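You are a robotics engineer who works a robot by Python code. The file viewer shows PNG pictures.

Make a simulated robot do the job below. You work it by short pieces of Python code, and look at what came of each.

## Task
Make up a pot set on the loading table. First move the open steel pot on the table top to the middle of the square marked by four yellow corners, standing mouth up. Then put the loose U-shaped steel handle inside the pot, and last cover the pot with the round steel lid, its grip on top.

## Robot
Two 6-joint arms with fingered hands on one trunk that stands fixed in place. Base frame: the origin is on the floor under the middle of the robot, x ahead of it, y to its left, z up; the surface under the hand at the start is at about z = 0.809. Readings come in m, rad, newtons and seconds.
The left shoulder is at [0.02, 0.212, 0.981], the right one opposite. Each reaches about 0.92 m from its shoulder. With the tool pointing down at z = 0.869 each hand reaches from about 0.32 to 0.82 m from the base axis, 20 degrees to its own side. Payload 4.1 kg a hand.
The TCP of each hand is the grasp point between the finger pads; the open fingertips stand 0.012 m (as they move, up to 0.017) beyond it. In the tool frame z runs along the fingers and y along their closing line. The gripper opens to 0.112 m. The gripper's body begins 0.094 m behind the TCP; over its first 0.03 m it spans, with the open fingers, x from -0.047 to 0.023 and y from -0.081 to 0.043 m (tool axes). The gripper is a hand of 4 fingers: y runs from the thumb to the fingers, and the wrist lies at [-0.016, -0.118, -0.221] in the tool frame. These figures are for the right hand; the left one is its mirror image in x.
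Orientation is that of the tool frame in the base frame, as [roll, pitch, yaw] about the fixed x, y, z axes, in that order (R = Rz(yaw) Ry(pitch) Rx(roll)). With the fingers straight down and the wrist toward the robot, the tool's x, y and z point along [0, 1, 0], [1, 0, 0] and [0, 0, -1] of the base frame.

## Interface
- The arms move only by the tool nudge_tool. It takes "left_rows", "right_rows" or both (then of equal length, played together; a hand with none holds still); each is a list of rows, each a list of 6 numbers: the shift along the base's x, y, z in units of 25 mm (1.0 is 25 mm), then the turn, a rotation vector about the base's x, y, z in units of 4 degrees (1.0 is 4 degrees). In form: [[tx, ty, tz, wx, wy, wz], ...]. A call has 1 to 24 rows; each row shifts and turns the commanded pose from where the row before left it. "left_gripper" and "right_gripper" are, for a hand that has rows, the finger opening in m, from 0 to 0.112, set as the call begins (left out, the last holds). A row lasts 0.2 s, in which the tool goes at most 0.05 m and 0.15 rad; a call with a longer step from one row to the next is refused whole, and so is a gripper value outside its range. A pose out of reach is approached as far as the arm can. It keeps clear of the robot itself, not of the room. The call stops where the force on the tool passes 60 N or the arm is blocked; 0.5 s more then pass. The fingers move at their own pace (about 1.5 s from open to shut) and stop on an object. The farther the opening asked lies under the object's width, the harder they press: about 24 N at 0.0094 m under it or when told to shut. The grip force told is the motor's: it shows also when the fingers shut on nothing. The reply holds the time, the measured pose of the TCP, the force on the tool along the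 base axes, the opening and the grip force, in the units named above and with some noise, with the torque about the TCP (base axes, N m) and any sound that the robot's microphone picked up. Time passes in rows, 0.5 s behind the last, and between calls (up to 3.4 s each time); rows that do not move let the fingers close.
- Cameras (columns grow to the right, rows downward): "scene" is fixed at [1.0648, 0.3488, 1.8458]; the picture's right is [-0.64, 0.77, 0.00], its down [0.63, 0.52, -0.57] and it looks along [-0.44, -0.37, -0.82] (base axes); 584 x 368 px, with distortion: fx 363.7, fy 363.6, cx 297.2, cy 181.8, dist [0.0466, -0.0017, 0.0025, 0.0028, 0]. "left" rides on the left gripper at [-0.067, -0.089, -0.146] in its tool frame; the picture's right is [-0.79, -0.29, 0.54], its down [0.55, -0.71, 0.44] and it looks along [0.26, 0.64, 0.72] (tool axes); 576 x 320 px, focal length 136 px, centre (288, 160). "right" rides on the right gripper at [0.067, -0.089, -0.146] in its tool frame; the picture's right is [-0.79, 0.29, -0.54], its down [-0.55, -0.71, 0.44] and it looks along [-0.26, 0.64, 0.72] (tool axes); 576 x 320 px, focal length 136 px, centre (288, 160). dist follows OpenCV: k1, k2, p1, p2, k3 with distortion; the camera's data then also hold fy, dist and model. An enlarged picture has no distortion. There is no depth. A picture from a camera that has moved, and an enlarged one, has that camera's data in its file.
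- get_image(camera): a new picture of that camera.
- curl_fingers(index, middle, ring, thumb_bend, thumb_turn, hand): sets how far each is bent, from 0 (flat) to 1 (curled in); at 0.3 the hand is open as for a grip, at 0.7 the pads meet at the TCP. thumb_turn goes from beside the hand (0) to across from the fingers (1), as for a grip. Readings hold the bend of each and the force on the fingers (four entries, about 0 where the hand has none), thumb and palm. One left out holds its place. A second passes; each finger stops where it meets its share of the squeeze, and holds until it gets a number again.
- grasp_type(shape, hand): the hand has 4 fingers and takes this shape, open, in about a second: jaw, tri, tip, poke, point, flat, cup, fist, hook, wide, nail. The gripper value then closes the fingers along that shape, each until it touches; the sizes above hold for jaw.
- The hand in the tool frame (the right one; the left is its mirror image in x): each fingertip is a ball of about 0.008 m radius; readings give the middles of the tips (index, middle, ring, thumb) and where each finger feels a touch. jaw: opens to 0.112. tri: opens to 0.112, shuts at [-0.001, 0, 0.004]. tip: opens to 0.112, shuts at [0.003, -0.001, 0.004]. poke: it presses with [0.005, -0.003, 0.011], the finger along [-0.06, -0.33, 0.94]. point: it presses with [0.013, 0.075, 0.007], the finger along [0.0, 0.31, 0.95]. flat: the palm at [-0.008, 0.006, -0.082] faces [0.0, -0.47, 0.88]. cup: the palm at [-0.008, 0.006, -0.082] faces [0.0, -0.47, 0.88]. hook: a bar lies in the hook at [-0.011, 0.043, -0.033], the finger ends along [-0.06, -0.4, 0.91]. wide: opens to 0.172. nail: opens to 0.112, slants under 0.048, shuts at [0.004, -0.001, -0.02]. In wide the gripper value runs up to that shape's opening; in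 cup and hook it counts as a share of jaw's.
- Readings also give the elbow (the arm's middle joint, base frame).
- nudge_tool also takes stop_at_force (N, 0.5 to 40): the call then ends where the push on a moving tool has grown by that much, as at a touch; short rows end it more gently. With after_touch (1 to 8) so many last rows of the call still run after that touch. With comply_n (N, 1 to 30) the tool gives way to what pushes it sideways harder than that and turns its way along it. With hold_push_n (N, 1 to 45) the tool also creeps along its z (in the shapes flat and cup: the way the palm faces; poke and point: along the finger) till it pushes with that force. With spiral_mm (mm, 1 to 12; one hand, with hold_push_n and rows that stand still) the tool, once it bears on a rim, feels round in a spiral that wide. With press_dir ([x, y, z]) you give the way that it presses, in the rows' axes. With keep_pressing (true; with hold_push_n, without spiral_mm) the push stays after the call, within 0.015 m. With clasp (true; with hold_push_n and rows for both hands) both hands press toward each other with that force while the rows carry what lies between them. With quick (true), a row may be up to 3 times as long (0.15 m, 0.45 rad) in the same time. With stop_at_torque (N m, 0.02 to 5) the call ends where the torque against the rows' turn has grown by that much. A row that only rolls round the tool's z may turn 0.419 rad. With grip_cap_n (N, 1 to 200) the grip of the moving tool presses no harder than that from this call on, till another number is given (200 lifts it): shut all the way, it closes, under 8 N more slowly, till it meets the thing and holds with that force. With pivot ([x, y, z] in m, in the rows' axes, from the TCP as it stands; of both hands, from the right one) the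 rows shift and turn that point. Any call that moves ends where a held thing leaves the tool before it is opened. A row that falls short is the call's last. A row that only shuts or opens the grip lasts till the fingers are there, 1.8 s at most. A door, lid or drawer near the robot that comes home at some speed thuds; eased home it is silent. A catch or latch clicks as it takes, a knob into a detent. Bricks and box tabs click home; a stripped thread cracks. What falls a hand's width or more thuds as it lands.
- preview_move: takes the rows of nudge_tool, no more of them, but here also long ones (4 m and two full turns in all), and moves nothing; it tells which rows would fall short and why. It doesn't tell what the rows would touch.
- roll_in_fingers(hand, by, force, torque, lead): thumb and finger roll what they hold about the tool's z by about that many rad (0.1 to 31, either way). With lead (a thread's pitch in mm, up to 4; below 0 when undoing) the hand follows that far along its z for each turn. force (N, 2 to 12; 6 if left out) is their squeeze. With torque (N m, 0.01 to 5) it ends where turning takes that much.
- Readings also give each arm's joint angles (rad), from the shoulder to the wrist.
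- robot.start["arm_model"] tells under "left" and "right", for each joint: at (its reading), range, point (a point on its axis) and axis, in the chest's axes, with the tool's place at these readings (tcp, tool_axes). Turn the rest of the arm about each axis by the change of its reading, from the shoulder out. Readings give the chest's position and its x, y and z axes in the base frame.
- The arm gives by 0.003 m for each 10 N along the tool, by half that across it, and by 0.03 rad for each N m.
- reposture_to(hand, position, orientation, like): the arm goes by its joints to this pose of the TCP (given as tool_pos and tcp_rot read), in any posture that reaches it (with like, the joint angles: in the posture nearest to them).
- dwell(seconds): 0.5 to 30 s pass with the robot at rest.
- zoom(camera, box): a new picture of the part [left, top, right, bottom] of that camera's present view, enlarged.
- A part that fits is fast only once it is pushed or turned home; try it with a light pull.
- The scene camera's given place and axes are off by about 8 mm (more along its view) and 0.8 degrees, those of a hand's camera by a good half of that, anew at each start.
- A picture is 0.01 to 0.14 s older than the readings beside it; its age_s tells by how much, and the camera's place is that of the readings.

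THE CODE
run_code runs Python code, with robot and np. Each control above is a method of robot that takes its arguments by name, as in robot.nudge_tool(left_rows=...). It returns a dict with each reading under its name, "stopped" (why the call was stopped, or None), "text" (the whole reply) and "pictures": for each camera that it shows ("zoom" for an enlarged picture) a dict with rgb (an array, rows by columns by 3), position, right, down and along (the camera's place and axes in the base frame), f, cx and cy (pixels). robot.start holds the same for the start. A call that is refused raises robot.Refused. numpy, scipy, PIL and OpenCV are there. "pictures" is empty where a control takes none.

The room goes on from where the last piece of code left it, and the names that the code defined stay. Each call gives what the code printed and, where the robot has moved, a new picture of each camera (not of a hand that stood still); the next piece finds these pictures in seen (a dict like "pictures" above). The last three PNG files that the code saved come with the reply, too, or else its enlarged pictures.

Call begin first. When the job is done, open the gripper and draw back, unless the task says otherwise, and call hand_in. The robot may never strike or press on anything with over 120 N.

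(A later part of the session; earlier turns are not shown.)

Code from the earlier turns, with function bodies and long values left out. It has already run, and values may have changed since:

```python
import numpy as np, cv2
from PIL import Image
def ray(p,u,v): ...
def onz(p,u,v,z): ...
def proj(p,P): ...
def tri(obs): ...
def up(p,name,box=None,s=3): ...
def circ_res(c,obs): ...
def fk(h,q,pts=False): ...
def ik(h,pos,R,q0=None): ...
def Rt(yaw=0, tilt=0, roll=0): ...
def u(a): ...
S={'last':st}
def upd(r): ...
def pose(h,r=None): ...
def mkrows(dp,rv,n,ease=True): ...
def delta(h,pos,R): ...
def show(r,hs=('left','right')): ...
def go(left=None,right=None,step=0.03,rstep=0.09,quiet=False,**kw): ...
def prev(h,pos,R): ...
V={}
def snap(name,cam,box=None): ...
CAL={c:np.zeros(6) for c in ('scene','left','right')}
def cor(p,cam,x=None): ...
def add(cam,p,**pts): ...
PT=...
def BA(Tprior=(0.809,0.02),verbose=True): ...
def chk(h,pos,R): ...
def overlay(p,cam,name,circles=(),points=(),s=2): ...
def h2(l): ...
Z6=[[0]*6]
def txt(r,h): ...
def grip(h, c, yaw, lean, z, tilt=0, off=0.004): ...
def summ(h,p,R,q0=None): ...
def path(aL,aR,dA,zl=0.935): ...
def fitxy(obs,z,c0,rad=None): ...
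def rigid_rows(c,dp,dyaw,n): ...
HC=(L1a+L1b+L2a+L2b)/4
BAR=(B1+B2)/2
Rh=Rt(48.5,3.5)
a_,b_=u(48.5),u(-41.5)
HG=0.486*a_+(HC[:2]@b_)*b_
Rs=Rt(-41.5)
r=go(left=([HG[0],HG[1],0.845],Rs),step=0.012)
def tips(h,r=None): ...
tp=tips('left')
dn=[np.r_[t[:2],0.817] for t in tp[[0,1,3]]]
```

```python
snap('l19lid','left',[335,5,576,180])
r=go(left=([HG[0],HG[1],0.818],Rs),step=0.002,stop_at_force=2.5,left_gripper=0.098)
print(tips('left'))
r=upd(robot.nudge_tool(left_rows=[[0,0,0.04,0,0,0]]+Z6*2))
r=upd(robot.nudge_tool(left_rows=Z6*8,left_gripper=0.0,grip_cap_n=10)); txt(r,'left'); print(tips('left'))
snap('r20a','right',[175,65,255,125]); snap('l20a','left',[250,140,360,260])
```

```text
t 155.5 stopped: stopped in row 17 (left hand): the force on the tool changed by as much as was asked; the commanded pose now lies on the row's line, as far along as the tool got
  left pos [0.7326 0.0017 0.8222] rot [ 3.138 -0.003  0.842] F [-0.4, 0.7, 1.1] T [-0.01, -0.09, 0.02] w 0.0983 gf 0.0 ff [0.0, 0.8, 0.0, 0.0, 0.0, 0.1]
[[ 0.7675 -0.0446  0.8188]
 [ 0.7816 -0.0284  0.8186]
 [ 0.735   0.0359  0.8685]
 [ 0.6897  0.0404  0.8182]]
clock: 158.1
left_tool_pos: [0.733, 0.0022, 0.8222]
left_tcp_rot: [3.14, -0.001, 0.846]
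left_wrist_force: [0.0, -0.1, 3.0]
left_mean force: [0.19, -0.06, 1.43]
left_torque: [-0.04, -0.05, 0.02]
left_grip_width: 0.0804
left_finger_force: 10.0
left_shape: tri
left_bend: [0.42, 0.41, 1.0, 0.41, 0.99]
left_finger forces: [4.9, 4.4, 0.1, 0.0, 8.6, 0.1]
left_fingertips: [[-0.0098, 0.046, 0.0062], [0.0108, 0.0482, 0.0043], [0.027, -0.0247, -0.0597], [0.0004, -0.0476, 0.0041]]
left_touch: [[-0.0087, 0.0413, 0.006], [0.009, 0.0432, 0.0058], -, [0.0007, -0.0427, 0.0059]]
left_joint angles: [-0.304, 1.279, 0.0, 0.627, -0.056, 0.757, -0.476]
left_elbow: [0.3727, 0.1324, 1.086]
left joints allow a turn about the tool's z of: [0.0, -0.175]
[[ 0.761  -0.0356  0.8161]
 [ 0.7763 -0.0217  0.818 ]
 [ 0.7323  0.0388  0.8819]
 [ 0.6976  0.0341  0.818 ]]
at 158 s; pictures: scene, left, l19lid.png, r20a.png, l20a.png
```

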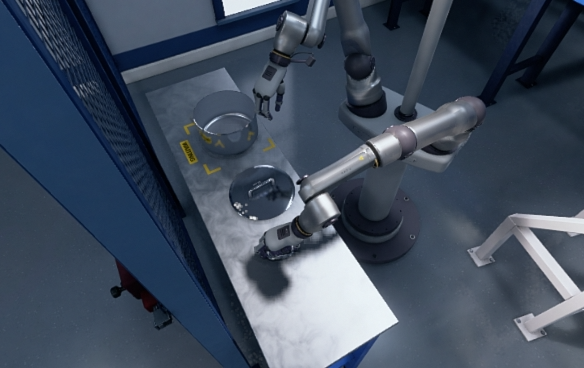

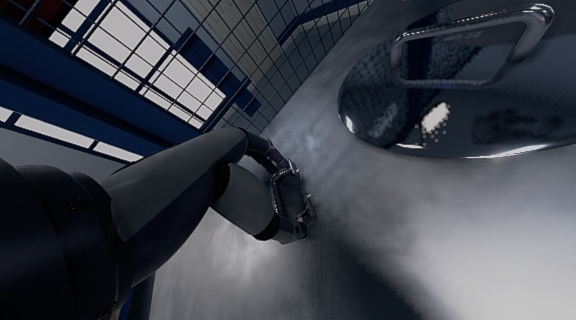

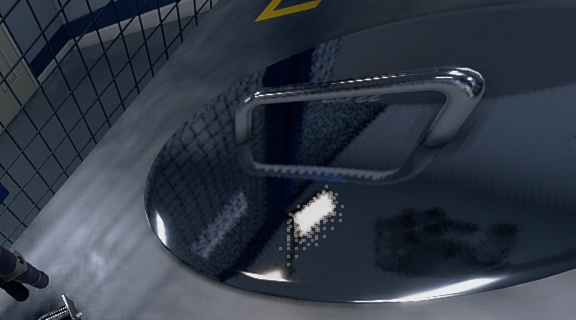

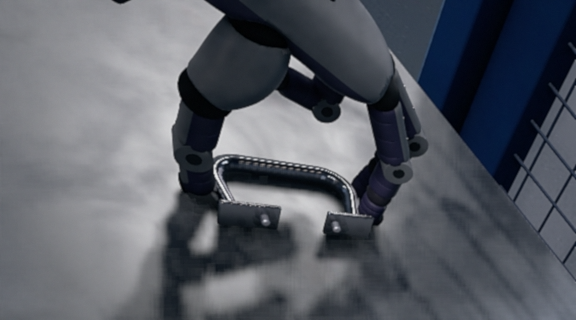

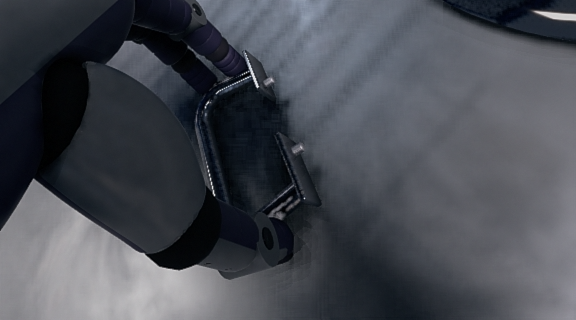

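```python
r=upd(robot.nudge_tool(left_rows=[[0,0,0.15,0,0,0]]*4+Z6*3)); show(r,['left']); print(r['left_mean force'])
snap('r21a','right',[175,60,255,120])
if r['left_grip_width']>0.07:
    p,R=pose('left')
    r=go(left=([0.655,0.028,p[2]],Rs),step=0.012); txt(r,'left')
    snap('l21a','left',[250,140,360,260])
```

```text
t 159.5 stopped: stopped in row 5 (left hand): the held thing left the tool; the commanded pose is now the measured one
  left pos [0.7329 0.0012 0.8343] rot [ 3.14  -0.002  0.842] F [-0.6, -0.3, 0.2] T [-0.01, 0.0, 0.02] w 0.0433 gf 0.0 ff [0.0, 0.0, 0.1, 0.1, 0.0, 0.1]
Traceback (most recent call last):
  File "code43", line 2, in <module>
    r=upd(robot.nudge_tool(left_rows=[[0,0,0.15,0,0,0]]*4+Z6*3)); show(r,['left']); print(r['left_mean force'])
                                                                                          ~^^^^^^^^^^^^^^^^^^^
KeyError: 'left_mean force'
at 160 s; pictures: scene, left
```

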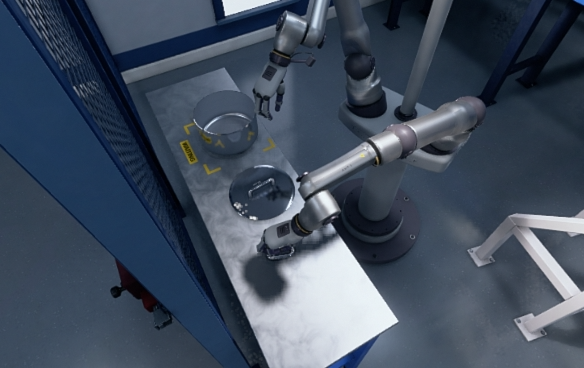

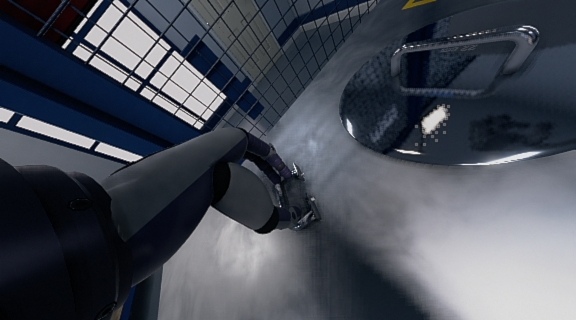

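```python
txt(r,'left')
snap('r21a','right',[175,60,255,120]); snap('l21a','left',[250,140,360,260]); snap('s21a','scene',[245,215,315,275])
```

```text
clock: 159.5
left_tool_pos: [0.7329, 0.0012, 0.8343]
left_tcp_rot: [3.14, -0.002, 0.842]
left_wrist_force: [-0.6, -0.3, 0.2]
left_torque: [-0.01, 0.0, 0.02]
left_grip_width: 0.0433
left_finger_force: 0.0
left_shape: tri
left_bend: [0.55, 0.54, 0.94, 0.54, 1.0]
left_finger forces: [0.0, 0.0, 0.1, 0.1, 0.0, 0.1]
left_fingertips: [[-0.0091, 0.0298, 0.005], [0.0111, 0.0319, 0.0033], [0.027, -0.0215, -0.0468], [0.0003, -0.029, 0.0027]]
left_joint angles: [-0.311, 1.272, 0.0, 0.602, -0.058, 0.791, -0.471]
left_elbow: [0.3677, 0.1324, 1.0901]
left joints allow a turn about the tool's z of: [0.0, -0.175]
stopped in row 5 (left hand): the held thing left the tool; the commanded pose is now the measured one
at 161 s; pictures: r21a.png, l21a.png, s21a.png
```

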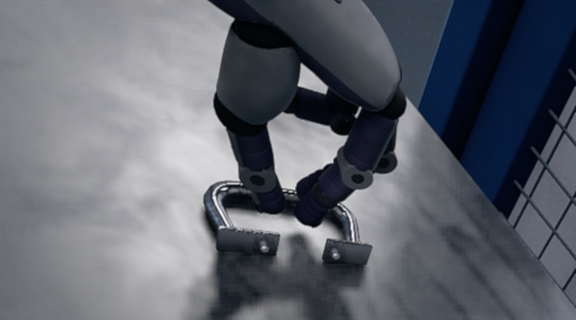

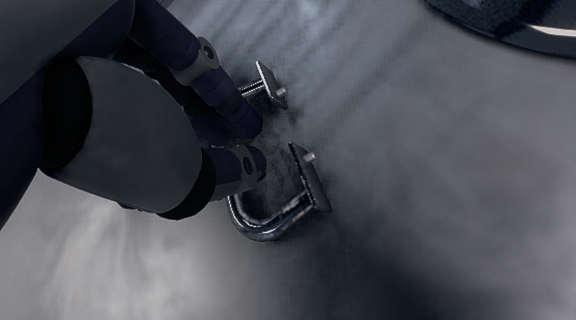

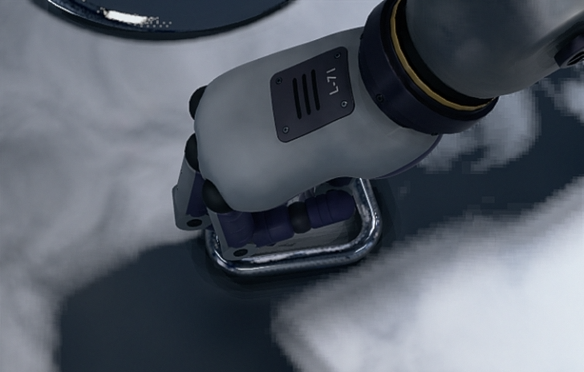

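```python
p,R=pose('left')
r=upd(robot.nudge_tool(left_rows=[[0,0,0.2,0,0,0]]+Z6*6,left_gripper=0.098))
r=go(left=([HG[0],HG[1],0.818],Rs),step=0.002,stop_at_force=2.5)
r=upd(robot.nudge_tool(left_rows=Z6*10,left_gripper=0.0,grip_cap_n=5)); show(r,['left'])
p,R=pose('left')
d=np.array([0.655-p[0],0.025-p[1],0.0005])
print(chk('left',p+d,Rs))
r=upd(robot.nudge_tool(left_rows=mkrows(d,np.zeros(3),20)+Z6*2,stop_at_force=8)); txt(r,'left')
snap('r22a','right',[160,60,260,130]); snap('l22a','left',[250,140,360,260])
```

```text
t 165.5 stopped: stopped in row 13 (left hand): the force on the tool changed by as much as was asked; the commanded pose now lies on the row's line, as far along as the tool got
  left pos [0.7312 0.0022 0.8219] rot [-3.141 -0.002  0.842] F [-0.3, 0.9, 1.8] T [0.06, 0.04, 0.0] w 0.0923 gf 7.0 ff [0.0, 0.5, 0.1, 0.1, 1.8, 0.1]
t 167.8 stopped: None
  left pos [0.7314 0.0028 0.8204] rot [ 3.14  -0.002  0.842] F [0.2, 0.6, 2.8] T [-0.03, 0.0, -0.02] w 0.0834 gf 5.1 ff [0.9, 2.8, 0.1, 0.0, 3.3, 0.0]
(array([-0.31,  0.97,  0.  ,  1.34, -0.11,  0.36, -0.41]), np.float64(0.0))
clock: 172.5
left_tool_pos: [0.6548, 0.023, 0.8216]
left_tcp_rot: [3.14, -0.002, 0.842]
left_wrist_force: [-0.2, -0.7, 0.1]
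left_mean force: [0.28, -0.64, 1.39]
left_torque: [0.0, -0.03, -0.03]
left_grip_width: 0.0799
left_finger_force: 4.8
left_shape: tri
left_bend: [0.41, 0.41, 1.0, 0.42, 0.99]
left_finger forces: [1.9, 2.4, 0.1, 0.0, 3.6, 0.0]
left_fingertips: [[-0.01, 0.048, 0.0047], [0.0108, 0.0498, 0.0043], [0.0281, -0.0234, -0.0614], [-0.0001, -0.0475, 0.0032]]
left_touch: [[-0.0089, 0.0421, 0.0069], [0.0078, 0.0441, 0.0061], -, [0.001, -0.0417, 0.0062]]
left_joint angles: [-0.311, 0.97, 0.0, 1.333, -0.112, 0.361, -0.407]
left_elbow: [0.3321, 0.1797, 1.1832]
left joints allow a turn about the tool's z of: [0.698, 0.0]
at 172 s; pictures: scene, left, r22a.png, l22a.png
```

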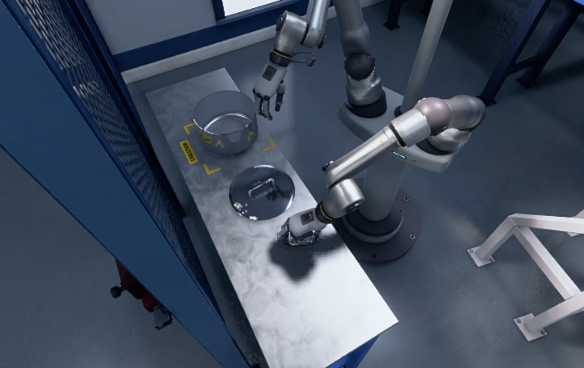

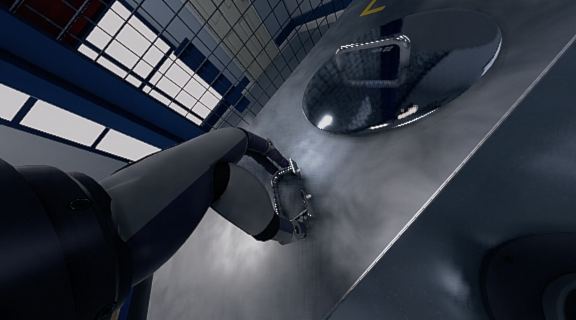

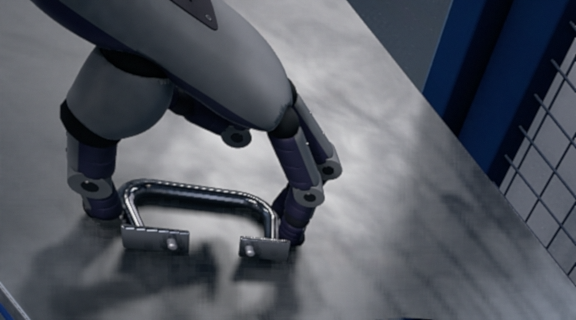

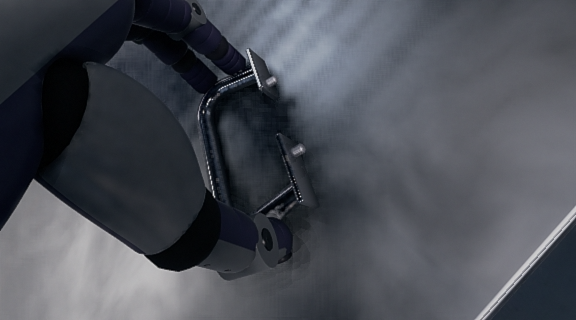

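```python
r=upd(robot.nudge_tool(left_rows=Z6*5,left_gripper=0.104,grip_cap_n=200))
p,R=pose('left')
r=go(left=(p+[0,0,0.06],Rs),step=0.015)
r=go(left=([0.64,0.24,0.90],Rt(-48)))
r=upd(robot.grasp_type(shape='nail',hand='right'))
r=upd(robot.nudge_tool(right_rows=Z6*8,right_gripper=0.022)); txt(r,'right')
snap('s23a','scene',[275,215,327,259]); snap('r23a','right',[160,60,260,130]); snap('l23a','left',[280,80,380,160])
```

```text
t 176.1 stopped: None
  left pos [0.6569 0.0236 0.8825] rot [3.139 0.    0.852] F [0.4, -1.0, -0.5] T [0.02, 0.0, 0.02] w 0.1049 gf 0.0 ff [0.0, 0.1, 0.0, 0.0, 0.0, 0.0]
t 178.8 stopped: None
  left pos [0.6386 0.239  0.8998] rot [-3.141  0.006  0.731] F [-0.3, -0.3, 0.5] T [-0.01, 0.01, 0.01] w 0.1049 gf 0.1 ff [0.0, 0.0, 0.0, 0.0, 0.0, 0.1]
clock: 183.1
right_tool_pos: [0.462, -0.2512, 1.04]
right_tcp_rot: [-3.137, -0.003, 1.578]
right_wrist_force: [0.2, 0.5, 0.0]
right_mean force: [0.04, -0.05, -0.07]
right_torque: [0.0, -0.03, -0.01]
right_grip_width: 0.0222
right_finger_force: 0.2
right_shape: nail
right_bend: [0.73, 0.91, 0.94, 0.5, 1.0]
right_finger forces: [0.0, 0.0, 0.1, 0.0, 0.0, 0.0]
right_fingertips: [[0.0083, 0.0175, -0.0189], [-0.011, -0.0152, -0.0355], [-0.0273, -0.0214, -0.0446], [-0.0003, -0.0201, -0.02]]
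right_joint angles: [-0.251, 0.023, 0.0, 2.147, -0.887, 0.555, 0.801]
right_elbow: [0.0619, -0.3312, 1.3316]
right joints allow a turn about the tool's z of: [2.443, -0.175]
at 183 s; pictures: scene, right, left, s23a.png, r23a.png, l23a.png
```

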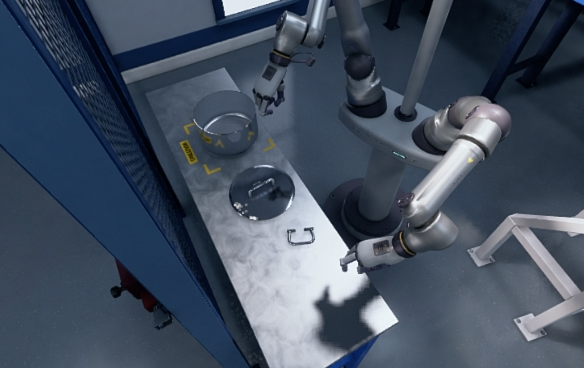

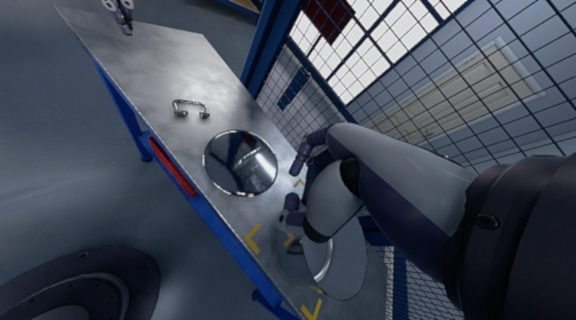

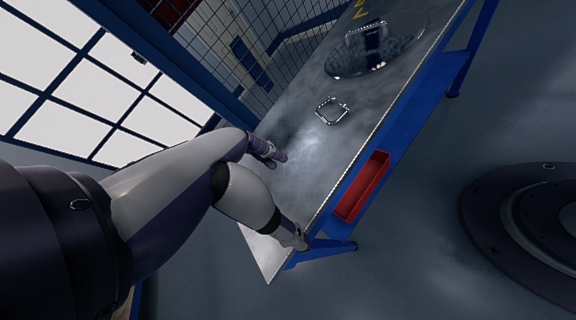

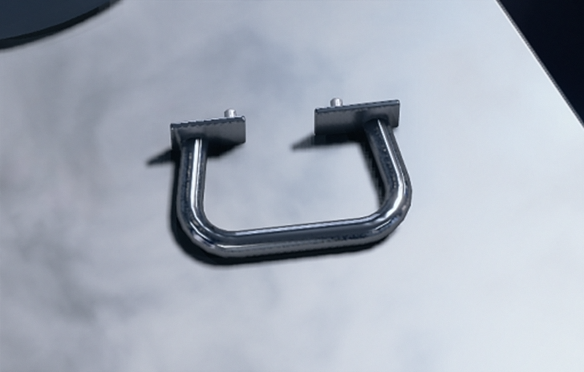

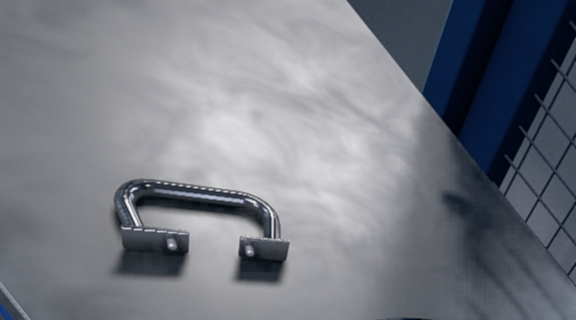

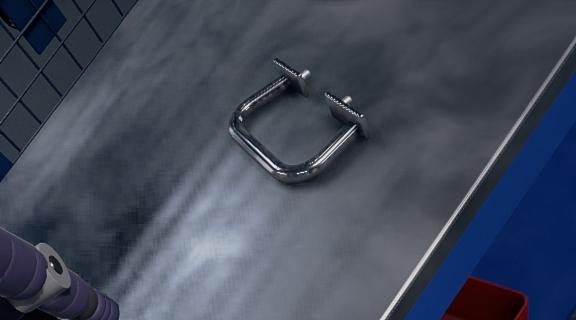

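```python
ps=cor(V['s23a'],'scene');prc=cor(V['r23a'],'right');plc=cor(V['l23a'],'left')
add('scene',V['s23a'],h3=(229,111),h4=(335,101)); add('left',V['l23a'],h3=(308,74),h4=(348,100)); add('right',V['r23a'],h3=(250,253),h4=(173,247))
PT['h3']=tri([(ps,229,111),(plc,308,74),(prc,250,253)])[0];PT['h4']=tri([(ps,335,101),(plc,348,100),(prc,173,247)])[0]
T=BA((0.809,0.001),False); print(PT['h3'],PT['h4'],CAL)
ps=cor(V['s23a'],'scene');prc=cor(V['r23a'],'right');plc=cor(V['l23a'],'left')
B1,B2=onz(ps,230,245,0.814),onz(ps,370,230,0.814); BAR=(B1+B2)/2
ang=np.degrees(np.arctan2(*(B1-B2)[[1,0]]));print(B1,B2,BAR,ang,np.degrees(np.arctan2(*(PT['h3']-PT['h4'])[[1,0]])))
print(onz(plc,256,152,0.814),onz(prc,197,194,0.814))
Rn=Rt(ang+90); MID=np.array([0.004,-0.001,-0.0195])
tgt=np.r_[BAR[:2],0.845]-Rn@MID
print(chk('right',tgt,Rn),chk('right',tgt-[0,0,0.03],Rn))
r=go(right=([0.58,-0.08,0.98],Rn))
r=go(right=(tgt+[0,0,0.04],Rn))
r=go(right=(tgt,Rn),step=0.012)
tp=tips('right');print(tp); dn=[np.r_[t[:2],0.817] for t in tp[[0,3]]]+[BAR]
snap('l24a','left',[290,60,380,140]); overlay(V['l24a'],'left','o1',[],dn)
snap('r24a','right',[230,140,350,260]); overlay(V['r24a'],'right','o2',[],dn)
for n in ('o1','o2'): Image.open(n+'.png').save(n+'b.png')
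```

```text
[ 0.6492 -0.0133  0.8196] [0.621  0.0144 0.8196] {'scene': array([ 0.0001, -0.0006, -0.0012,  0.0071, -0.0006,  0.0077]), 'left': array([ 0.0035, -0.0043, -0.0023,  0.0086, -0.0045, -0.0021]), 'right': array([-0.0012, -0.0017, -0.0006,  0.0006,  0.0087, -0.0022])}
[0.6885 0.0198 0.814 ] [0.6513 0.0558 0.814 ] [0.6699 0.0378 0.814 ] -44.093076433596536 -44.351771239902035
[0.6715 0.0376 0.814 ] [0.6697 0.037  0.814 ]
(array([-0.15,  1.07,  0.  ,  1.2 , -2.86, -0.41,  2.18]), np.float64(0.0154)) (array([-0.14,  1.12,  0.  ,  1.2 , -2.86, -0.38,  2.16]), np.float64(0.0106))
t 185.8 stopped: None
  right pos [ 0.5778 -0.0786  0.977 ] rot [-3.14   0.003  2.374] F [0.1, 0.8, -0.2] T [0.0, -0.02, -0.01] w 0.0222 gf 0.0 ff [0.0, 0.0, 0.0, 0.1, 0.0, 0.1]
t 188.3 stopped: None
  right pos [0.6763 0.034  0.8664] rot [3.138 0.    2.372] F [0.1, 0.5, 0.1] T [-0.01, -0.01, -0.04] w 0.0222 gf 0.0 ff [0.0, 0.1, 0.0, 0.0, 0.1, 0.0]
t 190.0 stopped: None
  right pos [0.6717 0.0343 0.8268] rot [3.138 0.    2.372] F [0.2, 0.1, 0.5] T [-0.02, -0.01, 0.01] w 0.0222 gf 0.0 ff [0.0, 0.0, 0.0, 0.1, 0.0, 0.0]
[[0.6779 0.0526 0.8458]
 [0.6689 0.0156 0.8622]
 [0.6768 0.0009 0.873 ]
 [0.6579 0.0196 0.8467]]
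at 190 s; pictures: scene, right, o2.png, o1b.png, o2b.png
```

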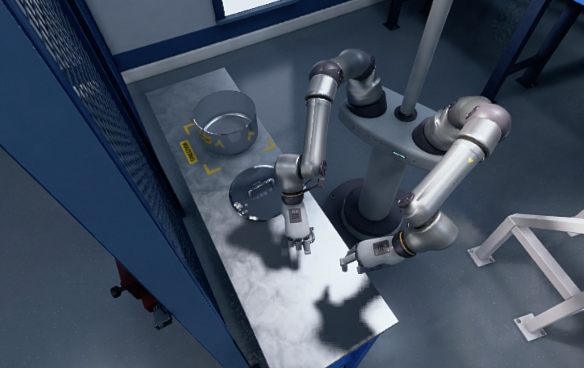

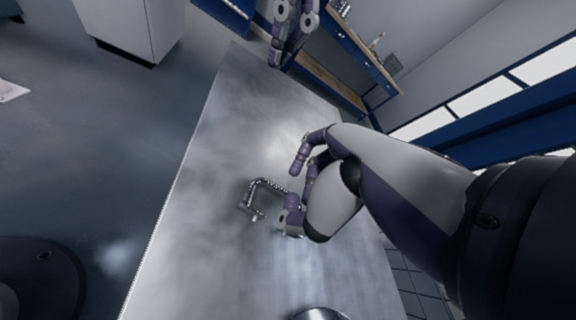

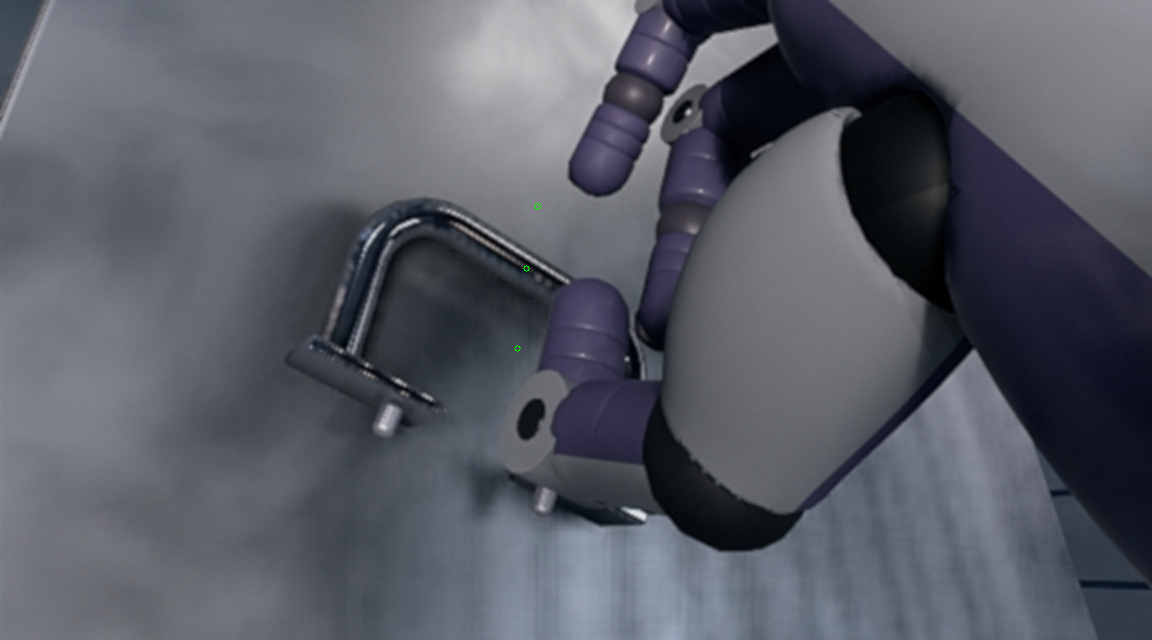

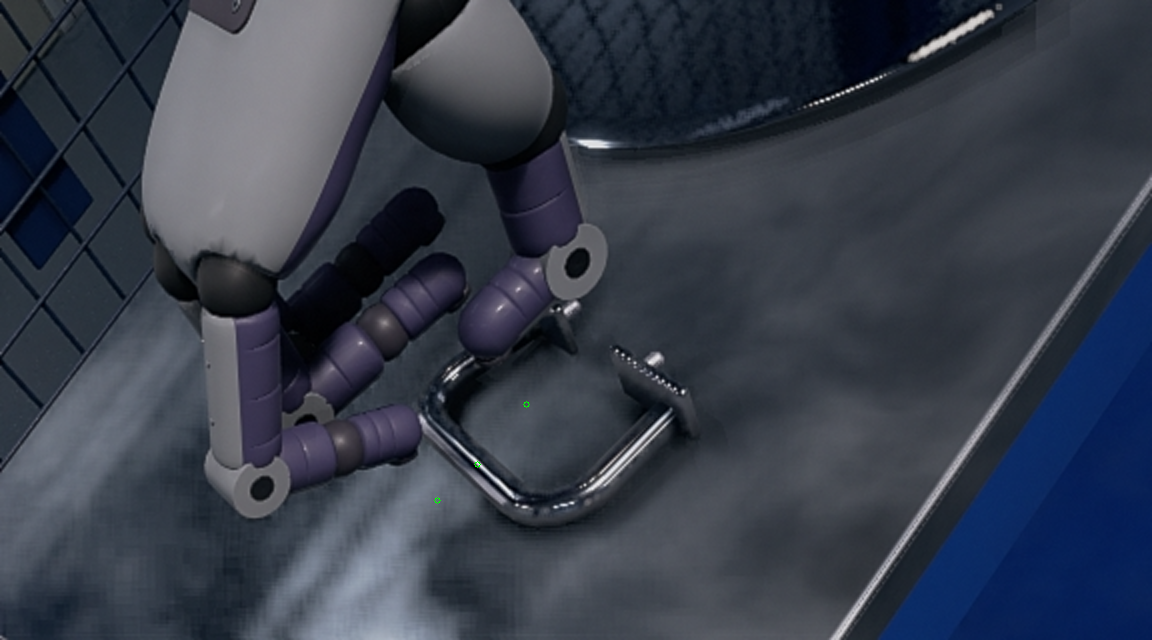

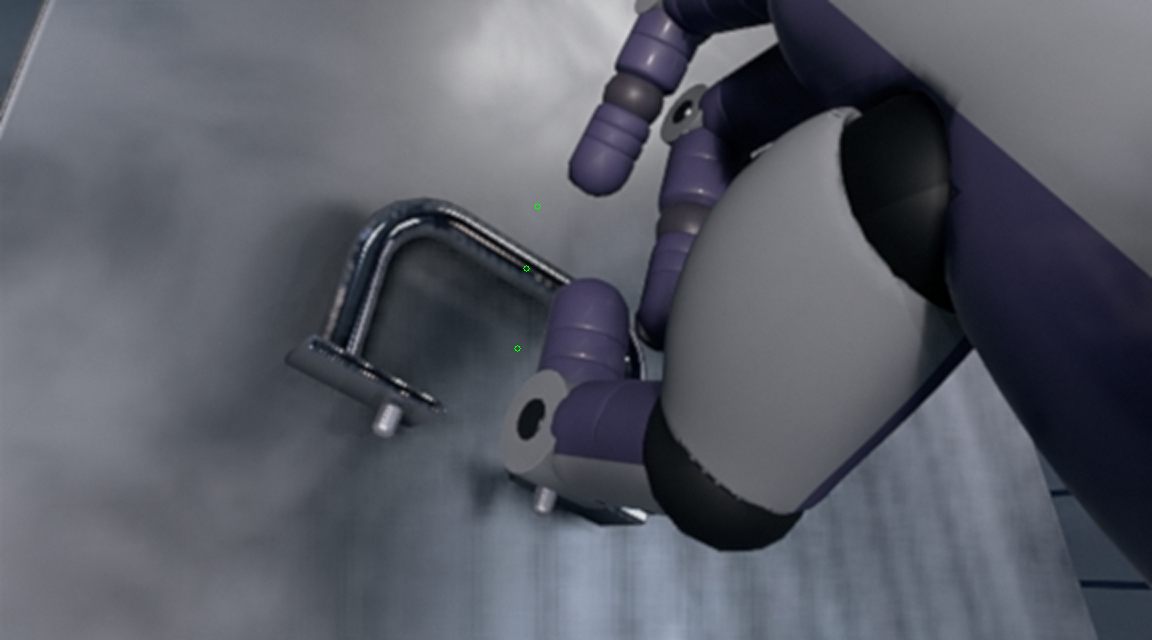

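```python
pl_,pr_=cor(V['l24a'],'left'),cor(V['r24a'],'right')
def T2(a,b): return tri([(pl_,*h2([a])[0]),(pr_,*h2([b])[0])])
p,R=pose('right')
for n,a,b in (('knuckle side',(577,262),(533,418)),('plate inner top',(612,346),(442,408)),('plate outer top',(690,393),(311,337)),('stud',(659,356),(383,429)),('stud2',(575,305),(542,507)),('thumb tip',(487,331),(588,313))):
    X,e=T2(a,b); print(n,X,R.T@(X-p),e)
print(R.T@(BAR-p))
```

```text
knuckle side [0.6353 0.0069 0.8511] [ 0.007  -0.0449 -0.0244] [array([0.3, 0.1]), array([ 0.5, -0.2])]
plate inner top [0.6308 0.0138 0.8268] [ 0.0151 -0.0432 -0.0002] [array([0.9, 0.1]), array([ 1.3, -0.5])]
plate outer top [0.6079 0.0352 0.8265] [ 0.0464 -0.0437  0.0002] [array([-1.2, -0.1]), array([-1.4,  0.5])]
stud [0.6199 0.0142 0.8207] [ 0.0233 -0.0505  0.0059] [array([ 0.3, -0. ]), array([ 0.5, -0.2])]
stud2 [ 0.6491 -0.0133  0.8206] [-0.0169 -0.05    0.006 ] [array([0.2, 0. ]), array([ 0.4, -0.2])]
thumb tip [0.6586 0.0209 0.8472] [ 0.0001 -0.0186 -0.0204] [array([0.3, 0.1]), array([ 0.5, -0.1])]
[0.0037 0.0012 0.0128]
at 190 s; pictures: none, as the robot has not moved
```

```python
p,R=pose('right')
t1=p+R@np.array([0.006,0.0022,0])
r=go(right=(t1-[0,0,0.010],Rn),step=0.004)
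snap('l25a','left',[300,75,370,135]); snap('r25a','right',[240,150,340,260])
r=go(right=(t1-[0,0,0.033],Rn),step=0.0015,stop_at_force=2); txt(r,'right'); print(tips('right'))
snap('l26a','left',[300,75,370,135]); snap('r26a','right',[240,150,340,260])
```

```text
t 191.5 stopped: None
  right pos [0.6689 0.04   0.8163] rot [-3.138  0.001  2.371] F [0.1, -0.4, -0.9] T [-0.01, 0.0, -0.03] w 0.0222 gf 0.1 ff [0.1, 0.0, 0.1, 0.1, 0.1, 0.1]
t 195.7 stopped: stopped in row 18 (right hand): the force on the tool changed by as much as was asked; the commanded pose now lies on the row's line, as far along as the tool got
  right pos [0.6705 0.0395 0.7974] rot [-3.139  0.001  2.371] F [0.6, 0.1, 2.5] T [0.08, 0.0, 0.0] w 0.0231 gf 0.1 ff [1.4, 0.0, 0.1, 0.1, 0.1, 0.0]
clock: 195.7
right_tool_pos: [0.6705, 0.0395, 0.7974]
right_tcp_rot: [-3.139, 0.001, 2.371]
right_wrist_force: [0.6, 0.1, 2.5]
right_torque: [0.08, 0.0, 0.0]
right_grip_width: 0.0231
right_finger_force: 0.1
right_shape: nail
right_bend: [0.73, 0.91, 0.94, 0.5, 1.0]
right_finger forces: [1.4, 0.0, 0.1, 0.1, 0.1, 0.0]
right_fingertips: [[0.0076, 0.0184, -0.0197], [-0.011, -0.0152, -0.0355], [-0.0269, -0.0203, -0.0463], [-0.0003, -0.0201, -0.02]]
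right_touch: [[0.0128, 0.015, -0.011], -, -, -]
right_joint angles: [-0.374, 1.136, 0.0, 1.098, -0.07, 0.459, -0.45]
right_elbow: [0.3477, -0.1357, 1.1407]
right joints allow a turn about the tool's z of: [0.0, -0.524]
stopped in row 18 (right hand): the force on the tool changed by as much as was asked; the commanded pose now lies on the row's line, as far along as the tool got
[[0.6779 0.058  0.817 ]
 [0.6678 0.021  0.833 ]
 [0.6757 0.0063 0.8438]
 [0.6567 0.0249 0.8175]]
at 196 s; pictures: scene, right, r25a.png, l26a.png, r26a.png
```

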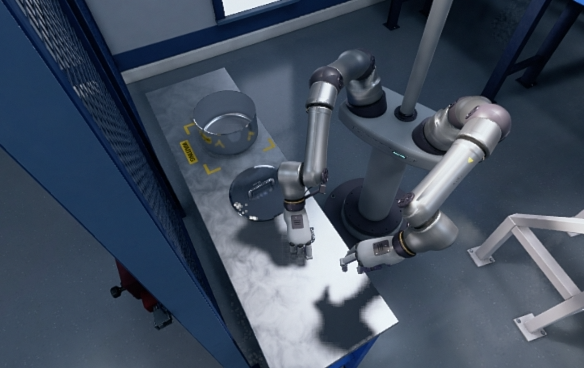

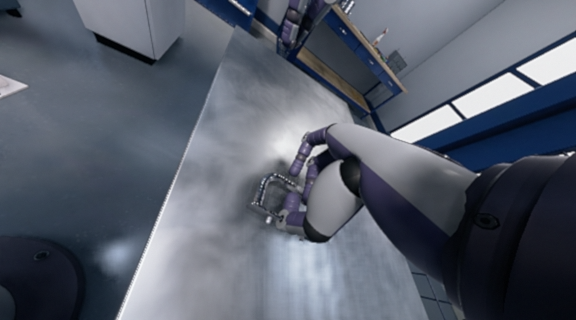

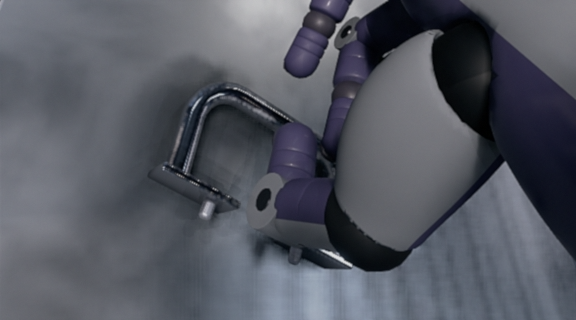

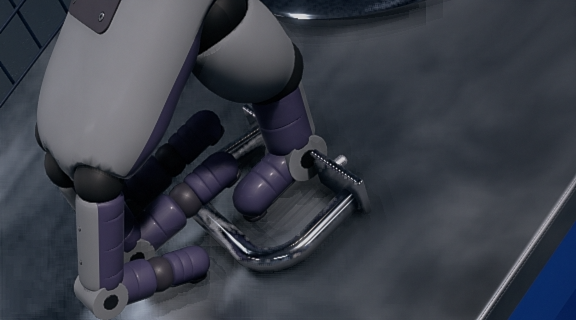

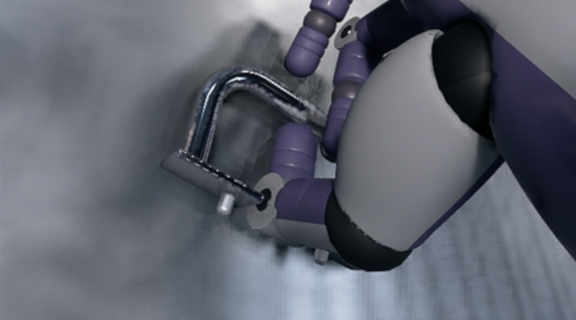

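```python
r=upd(robot.nudge_tool(right_rows=Z6*10,right_gripper=0.0,grip_cap_n=5,hold_push_n=3)); txt(r,'right')
snap('l27a','left',[300,75,370,135])
r=upd(robot.nudge_tool(right_rows=[[0,0,0.32,0,0,0]]*2+Z6*4)); txt(r,'right')
snap('l28a','left',[300,70,370,130]); snap('r28a','right',[240,150,340,260])
```

```text
clock: 199.2
right_tool_pos: [0.6706, 0.0397, 0.7969]
right_tcp_rot: [-3.139, 0.001, 2.371]
right_wrist_force: [-0.3, 0.4, 2.1]
right_mean force: [-1.01, -0.33, 3.3]
right_torque: [0.04, -0.01, 0.01]
right_grip_width: 0.0058
right_finger_force: 5.3
right_shape: nail
right_bend: [0.77, 1.0, 1.0, 0.5, 1.0]
right_finger forces: [5.2, 0.0, 0.0, 0.0, 6.2, 0.0]
right_fingertips: [[0.007, 0.0076, -0.0199], [-0.0109, -0.0199, -0.0526], [-0.0263, -0.0232, -0.0613], [0.0007, -0.0133, -0.0215]]
right_touch: [[0.0066, 0.0029, -0.0181], -, -, [0.0029, -0.0055, -0.0165]]
right_joint angles: [-0.374, 1.138, 0.0, 1.098, -0.072, 0.457, -0.449]
right_elbow: [0.3498, -0.1347, 1.1399]
right joints allow a turn about the tool's z of: [0.0, -0.524]
clock: 200.6
right_tool_pos: [0.6692, 0.041, 0.814]
right_tcp_rot: [-3.138, 0.001, 2.371]
right_wrist_force: [0.4, 0.2, -0.7]
right_mean force: [-0.21, -0.29, 0.1]
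right_torque: [0.02, -0.01, -0.01]
right_grip_width: 0.0002
right_finger_force: 2.1
right_shape: nail
right_bend: [0.79, 0.91, 0.94, 1.0, 1.0]
right_finger forces: [0.1, 0.1, 0.1, 0.0, 0.0, 0.0]
right_fingertips: [[0.0073, 0.0037, -0.0186], [-0.0111, -0.0161, -0.0359], [-0.0273, -0.0212, -0.0456], [0.0016, -0.0081, -0.0198]]
right_joint angles: [-0.382, 1.114, 0.0, 1.094, -0.077, 0.485, -0.436]
right_elbow: [0.3455, -0.1344, 1.1474]
right joints allow a turn about the tool's z of: [0.0, -0.524]
stopped in row 5 (right hand): the held thing left the tool; the commanded pose is now the measured one
at 201 s; pictures: scene, right, l27a.png, l28a.png, r28a.png
```

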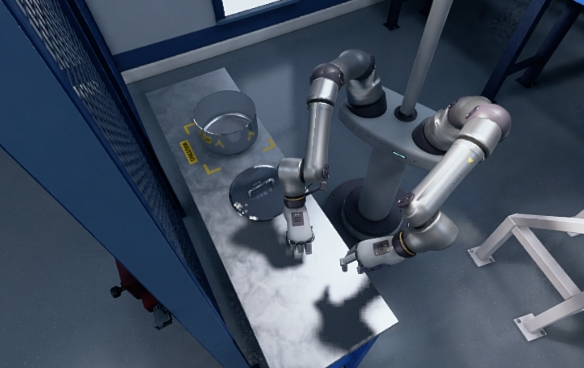

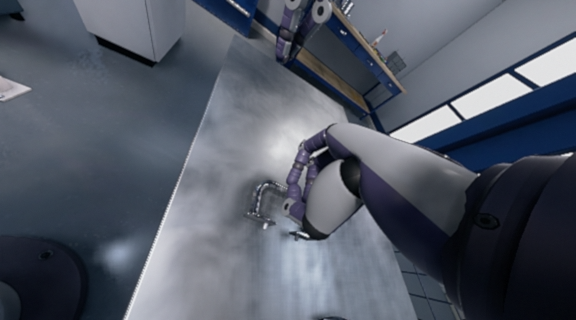

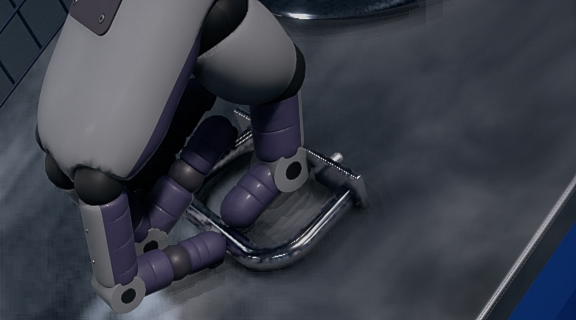

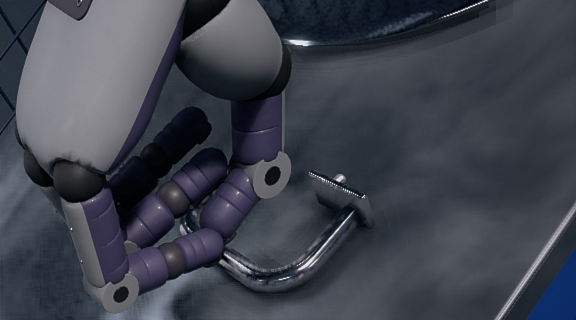

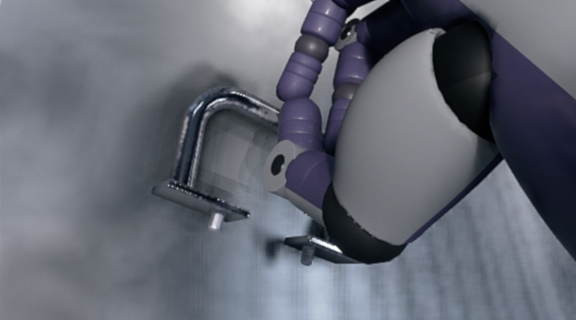

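```python
p,R=pose('right')
r=go(right=(p+[0,0,0.05],Rn),step=0.015)
r=go(right=([0.60,-0.04,1.02],Rn))
r=upd(robot.grasp_type(shape='tip',hand='right'))
r=upd(robot.nudge_tool(right_rows=Z6*5,right_gripper=0.082,grip_cap_n=200)); print(r['right_fingertips'])
r=upd(robot.nudge_tool(right_rows=Z6*4,right_gripper=0.10)); print(r['right_fingertips'])
snap('s29a','scene',[275,215,327,259]); snap('r29a','right',[240,140,340,220]); snap('l29a','left',[300,85,365,135])
```

```text
t 202.5 stopped: None
  right pos [0.6697 0.0404 0.8644] rot [-3.139  0.001  2.371] F [0.7, 0.2, 0.2] T [0.0, 0.02, 0.02] w 0.0002 gf 5.4 ff [0.0, 0.1, 0.0, 0.0, 0.0, 0.0]
t 205.1 stopped: None
  right pos [ 0.5985 -0.0402  1.0185] rot [3.136 0.002 2.372] F [-0.6, -0.2, -0.1] T [0.01, -0.01, -0.02] w 0.0002 gf 4.8 ff [0.1, 0.2, 0.0, 0.0, 0.0, 0.0]
[[0.0101, 0.0475, 0.0051], [-0.0112, -0.0159, -0.0352], [-0.0266, -0.022, -0.0451], [0.0002, -0.0501, 0.0035]]
[[0.0111, 0.0568, 0.0049], [-0.0112, -0.0159, -0.0352], [-0.0266, -0.022, -0.0451], [-0.0003, -0.059, 0.0027]]
at 209 s; pictures: scene, right, s29a.png, r29a.png, l29a.png
```

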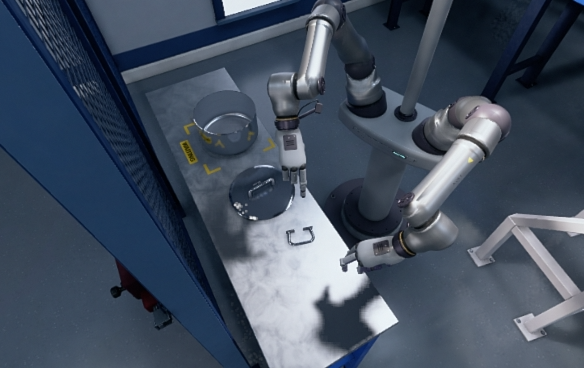

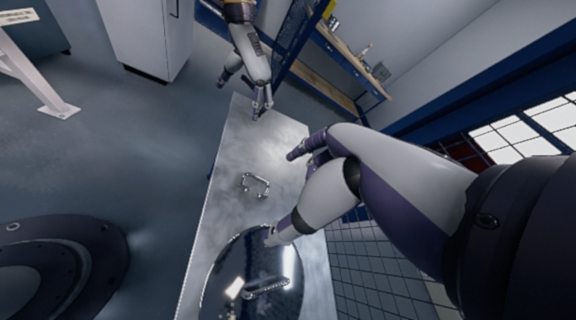

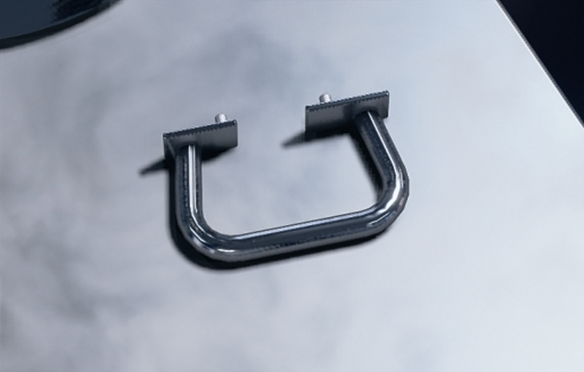

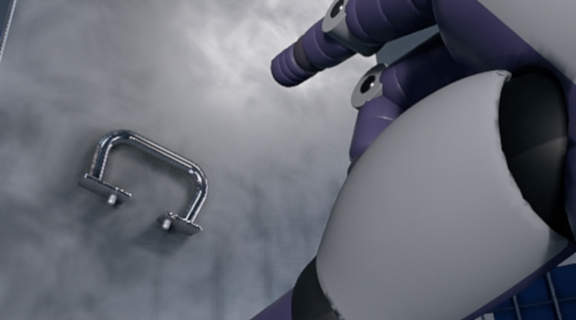

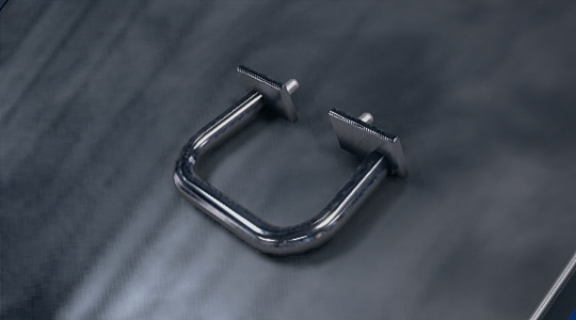

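```python
ps=cor(V['s29a'],'scene');prc=cor(V['r29a'],'right');plc=cor(V['l29a'],'left')
F={}
for n,a,b,c in (('far outer top',(163.5,135),(202,229),(238,68)),('far inner top',(236,122),(168,213),(282,86)),('near inner top',(306,107),(131,195),(330,111)),('near outer top',(388,93),(86,174),(398,138)),
                ('far leg root',(188,151),None,(261,96)),('near leg root',(367,116),None,(383,157))):
    X,e=tri([(pp,*q) for pp,q in ((ps,a),(prc,b),(plc,c)) if q]); F[n]=X; print(n,X,e)
dv=F['far outer top']-F['near outer top']; angb=np.degrees(np.arctan2(dv[1],dv[0])); PM=(F['far outer top']+F['near outer top'])/2
print(angb,np.linalg.norm(dv),PM)
b3=np.r_[u(angb),0];a3=np.r_[u(angb+90),0]
for n in F: print(n,(F[n]-PM)@b3,(F[n]-PM)@a3,F[n][2]-T)
for q in ((186,200),(392,170),(300,238)): 
    X=onz(ps,*q,0.8145); print((X-PM)@b3,(X-PM)@a3)
```

```text
far outer top [ 0.6747 -0.0237  0.8264] [array([-0.5,  1. ]), array([-0. , -0.5]), array([ 1.3, -1.2])]
far inner top [ 0.6536 -0.0068  0.827 ] [array([-1.5, -0.5]), array([-0.6, -0.7]), array([0.2, 0.1])]
near inner top [0.6325 0.0103 0.827 ] [array([0.2, 1.3]), array([-0.2, -0.1]), array([ 0.6, -1.4])]
near outer top [0.6078 0.0298 0.8272] [array([ 0.6, -1.2]), array([-0.4,  0.4]), array([-2.2,  1.3])]
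far leg root [ 0.6686 -0.0172  0.8151] [array([-0.2, -2.2]), array([-1.1,  2. ])]
near leg root [0.6152 0.0258 0.8156] [array([-0.1, -1.7]), array([-1.2,  1.8])]
-38.61290449898011 0.08568835351895754 [0.6412 0.0031 0.8268]
far outer top 0.04284261100208167 3.250813861927771e-17 0.017540653819264063
far inner top 0.015830720157842874 -2.6108350523939272e-05 0.01808957467717287
near inner top -0.011337761795696982 0.0002139991820953156 0.01812461237553087
near outer top -0.04284261100208158 3.688080041979457e-17 0.01827322387536867
far leg root 0.03401204233854691 0.0012738052929159545 0.006207795786827508
near leg root -0.03448474280037 0.0015156009438144114 0.006708711070948614
0.03867866782254979 0.02154225244309485
-0.03851034352837624 0.025609815969578762
0.0008653996840260997 0.04543929864092756
at 209 s; pictures: none, as the robot has not moved
```

```python
Rp=Rt(angb-5.8,1.0); MIDT=np.array([0.0052,-0.0013,0.0043])
GC=PM+0.0108*a3; GC[2]=T+0.008
TP=GC-Rp@MIDT; print(TP)
r=go(left=([0.72,0.33,0.90],Rt(-40)))
print(prev('right',[0.61,-0.02,1.0],Rp))
r=go(right=([0.61,-0.02,1.0],Rp),rstep=0.08)
print(r['right_joint angles'],prev('right',TP,Rp))
r=go(right=(TP+[0,0,0.07],Rp))
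r=go(right=(TP+[0,0,0.022],Rp),step=0.012)
tp=tips('right');print(tp); dn=[np.r_[t[:2],0.817] for t in tp[[0,3]]]
for t in tp[[0,3]]: print((t-PM)@b3,(t-PM)@a3)
snap('r30a','right',[220,130,340,270]); overlay(V['r30a'],'right','o1',[],dn)
snap('l30a','left',[300,70,400,150]); overlay(V['l30a'],'left','o2',[],dn)
for n in ('o1','o2'): Image.open(n+'.png').save(n+'b.png')
```

```text
[0.6452 0.0069 0.8212]
t 211.0 stopped: None
  left pos [0.7107 0.3204 0.8991] rot [ 3.141 -0.004  0.856] F [-0.1, -0.4, 0.2] T [0.02, 0.01, -0.02] w 0.1049 gf 0.0 ff [0.1, 0.0, 0.1, 0.0, 0.0, 0.1]
every row is in reach
right fingertips at the last pose, as now bent (base frame): [[0.66, -0.052, 0.997], [0.592, -0.016, 1.036], [0.577, -0.024, 1.046], [0.569, 0.021, 0.997]]
t 215.9 stopped: None
  right pos [ 0.6106 -0.0182  1.0008] rot [ 3.13  -0.005  0.799] F [0.0, 0.2, 0.1] T [0.02, -0.03, 0.0] w 0.1023 gf 0.0 ff [0.0, 0.0, 0.0, 0.0, 0.0, 0.1]
[-0.651, 0.871, 0.0, 1.271, -0.981, 1.29, 1.773] every row is in reach
right fingertips at the last pose, as now bent (base frame): [[0.693, -0.027, 0.818], [0.625, 0.009, 0.856], [0.61, 0.002, 0.866], [0.603, 0.047, 0.817]]
t 217.7 stopped: None
  right pos [0.6444 0.0065 0.8906] rot [ 3.121 -0.003  0.79 ] F [0.2, 0.6, 0.5] T [0.03, 0.01, -0.01] w 0.1023 gf 0.1 ff [0.0, 0.1, 0.0, 0.0, 0.1, 0.1]
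t 219.4 stopped: None
  right pos [0.6466 0.005  0.8427] rot [3.121 0.001 0.801] F [-0.4, -0.7, 0.3] T [-0.02, 0.03, 0.0] w 0.1023 gf 0.1 ff [0.0, 0.0, 0.0, 0.0, 0.0, 0.0]
[[ 0.6952 -0.0266  0.839 ]
 [ 0.6269  0.0086  0.8776]
 [ 0.6117  0.0019  0.8874]
 [ 0.6041  0.0458  0.8388]]
0.060661579932724564 0.01045448326620479
-0.055718581438687916 0.010193854206930978
at 219 s; pictures: scene, right, left, o2.png, o1b.png, o2b.png
```

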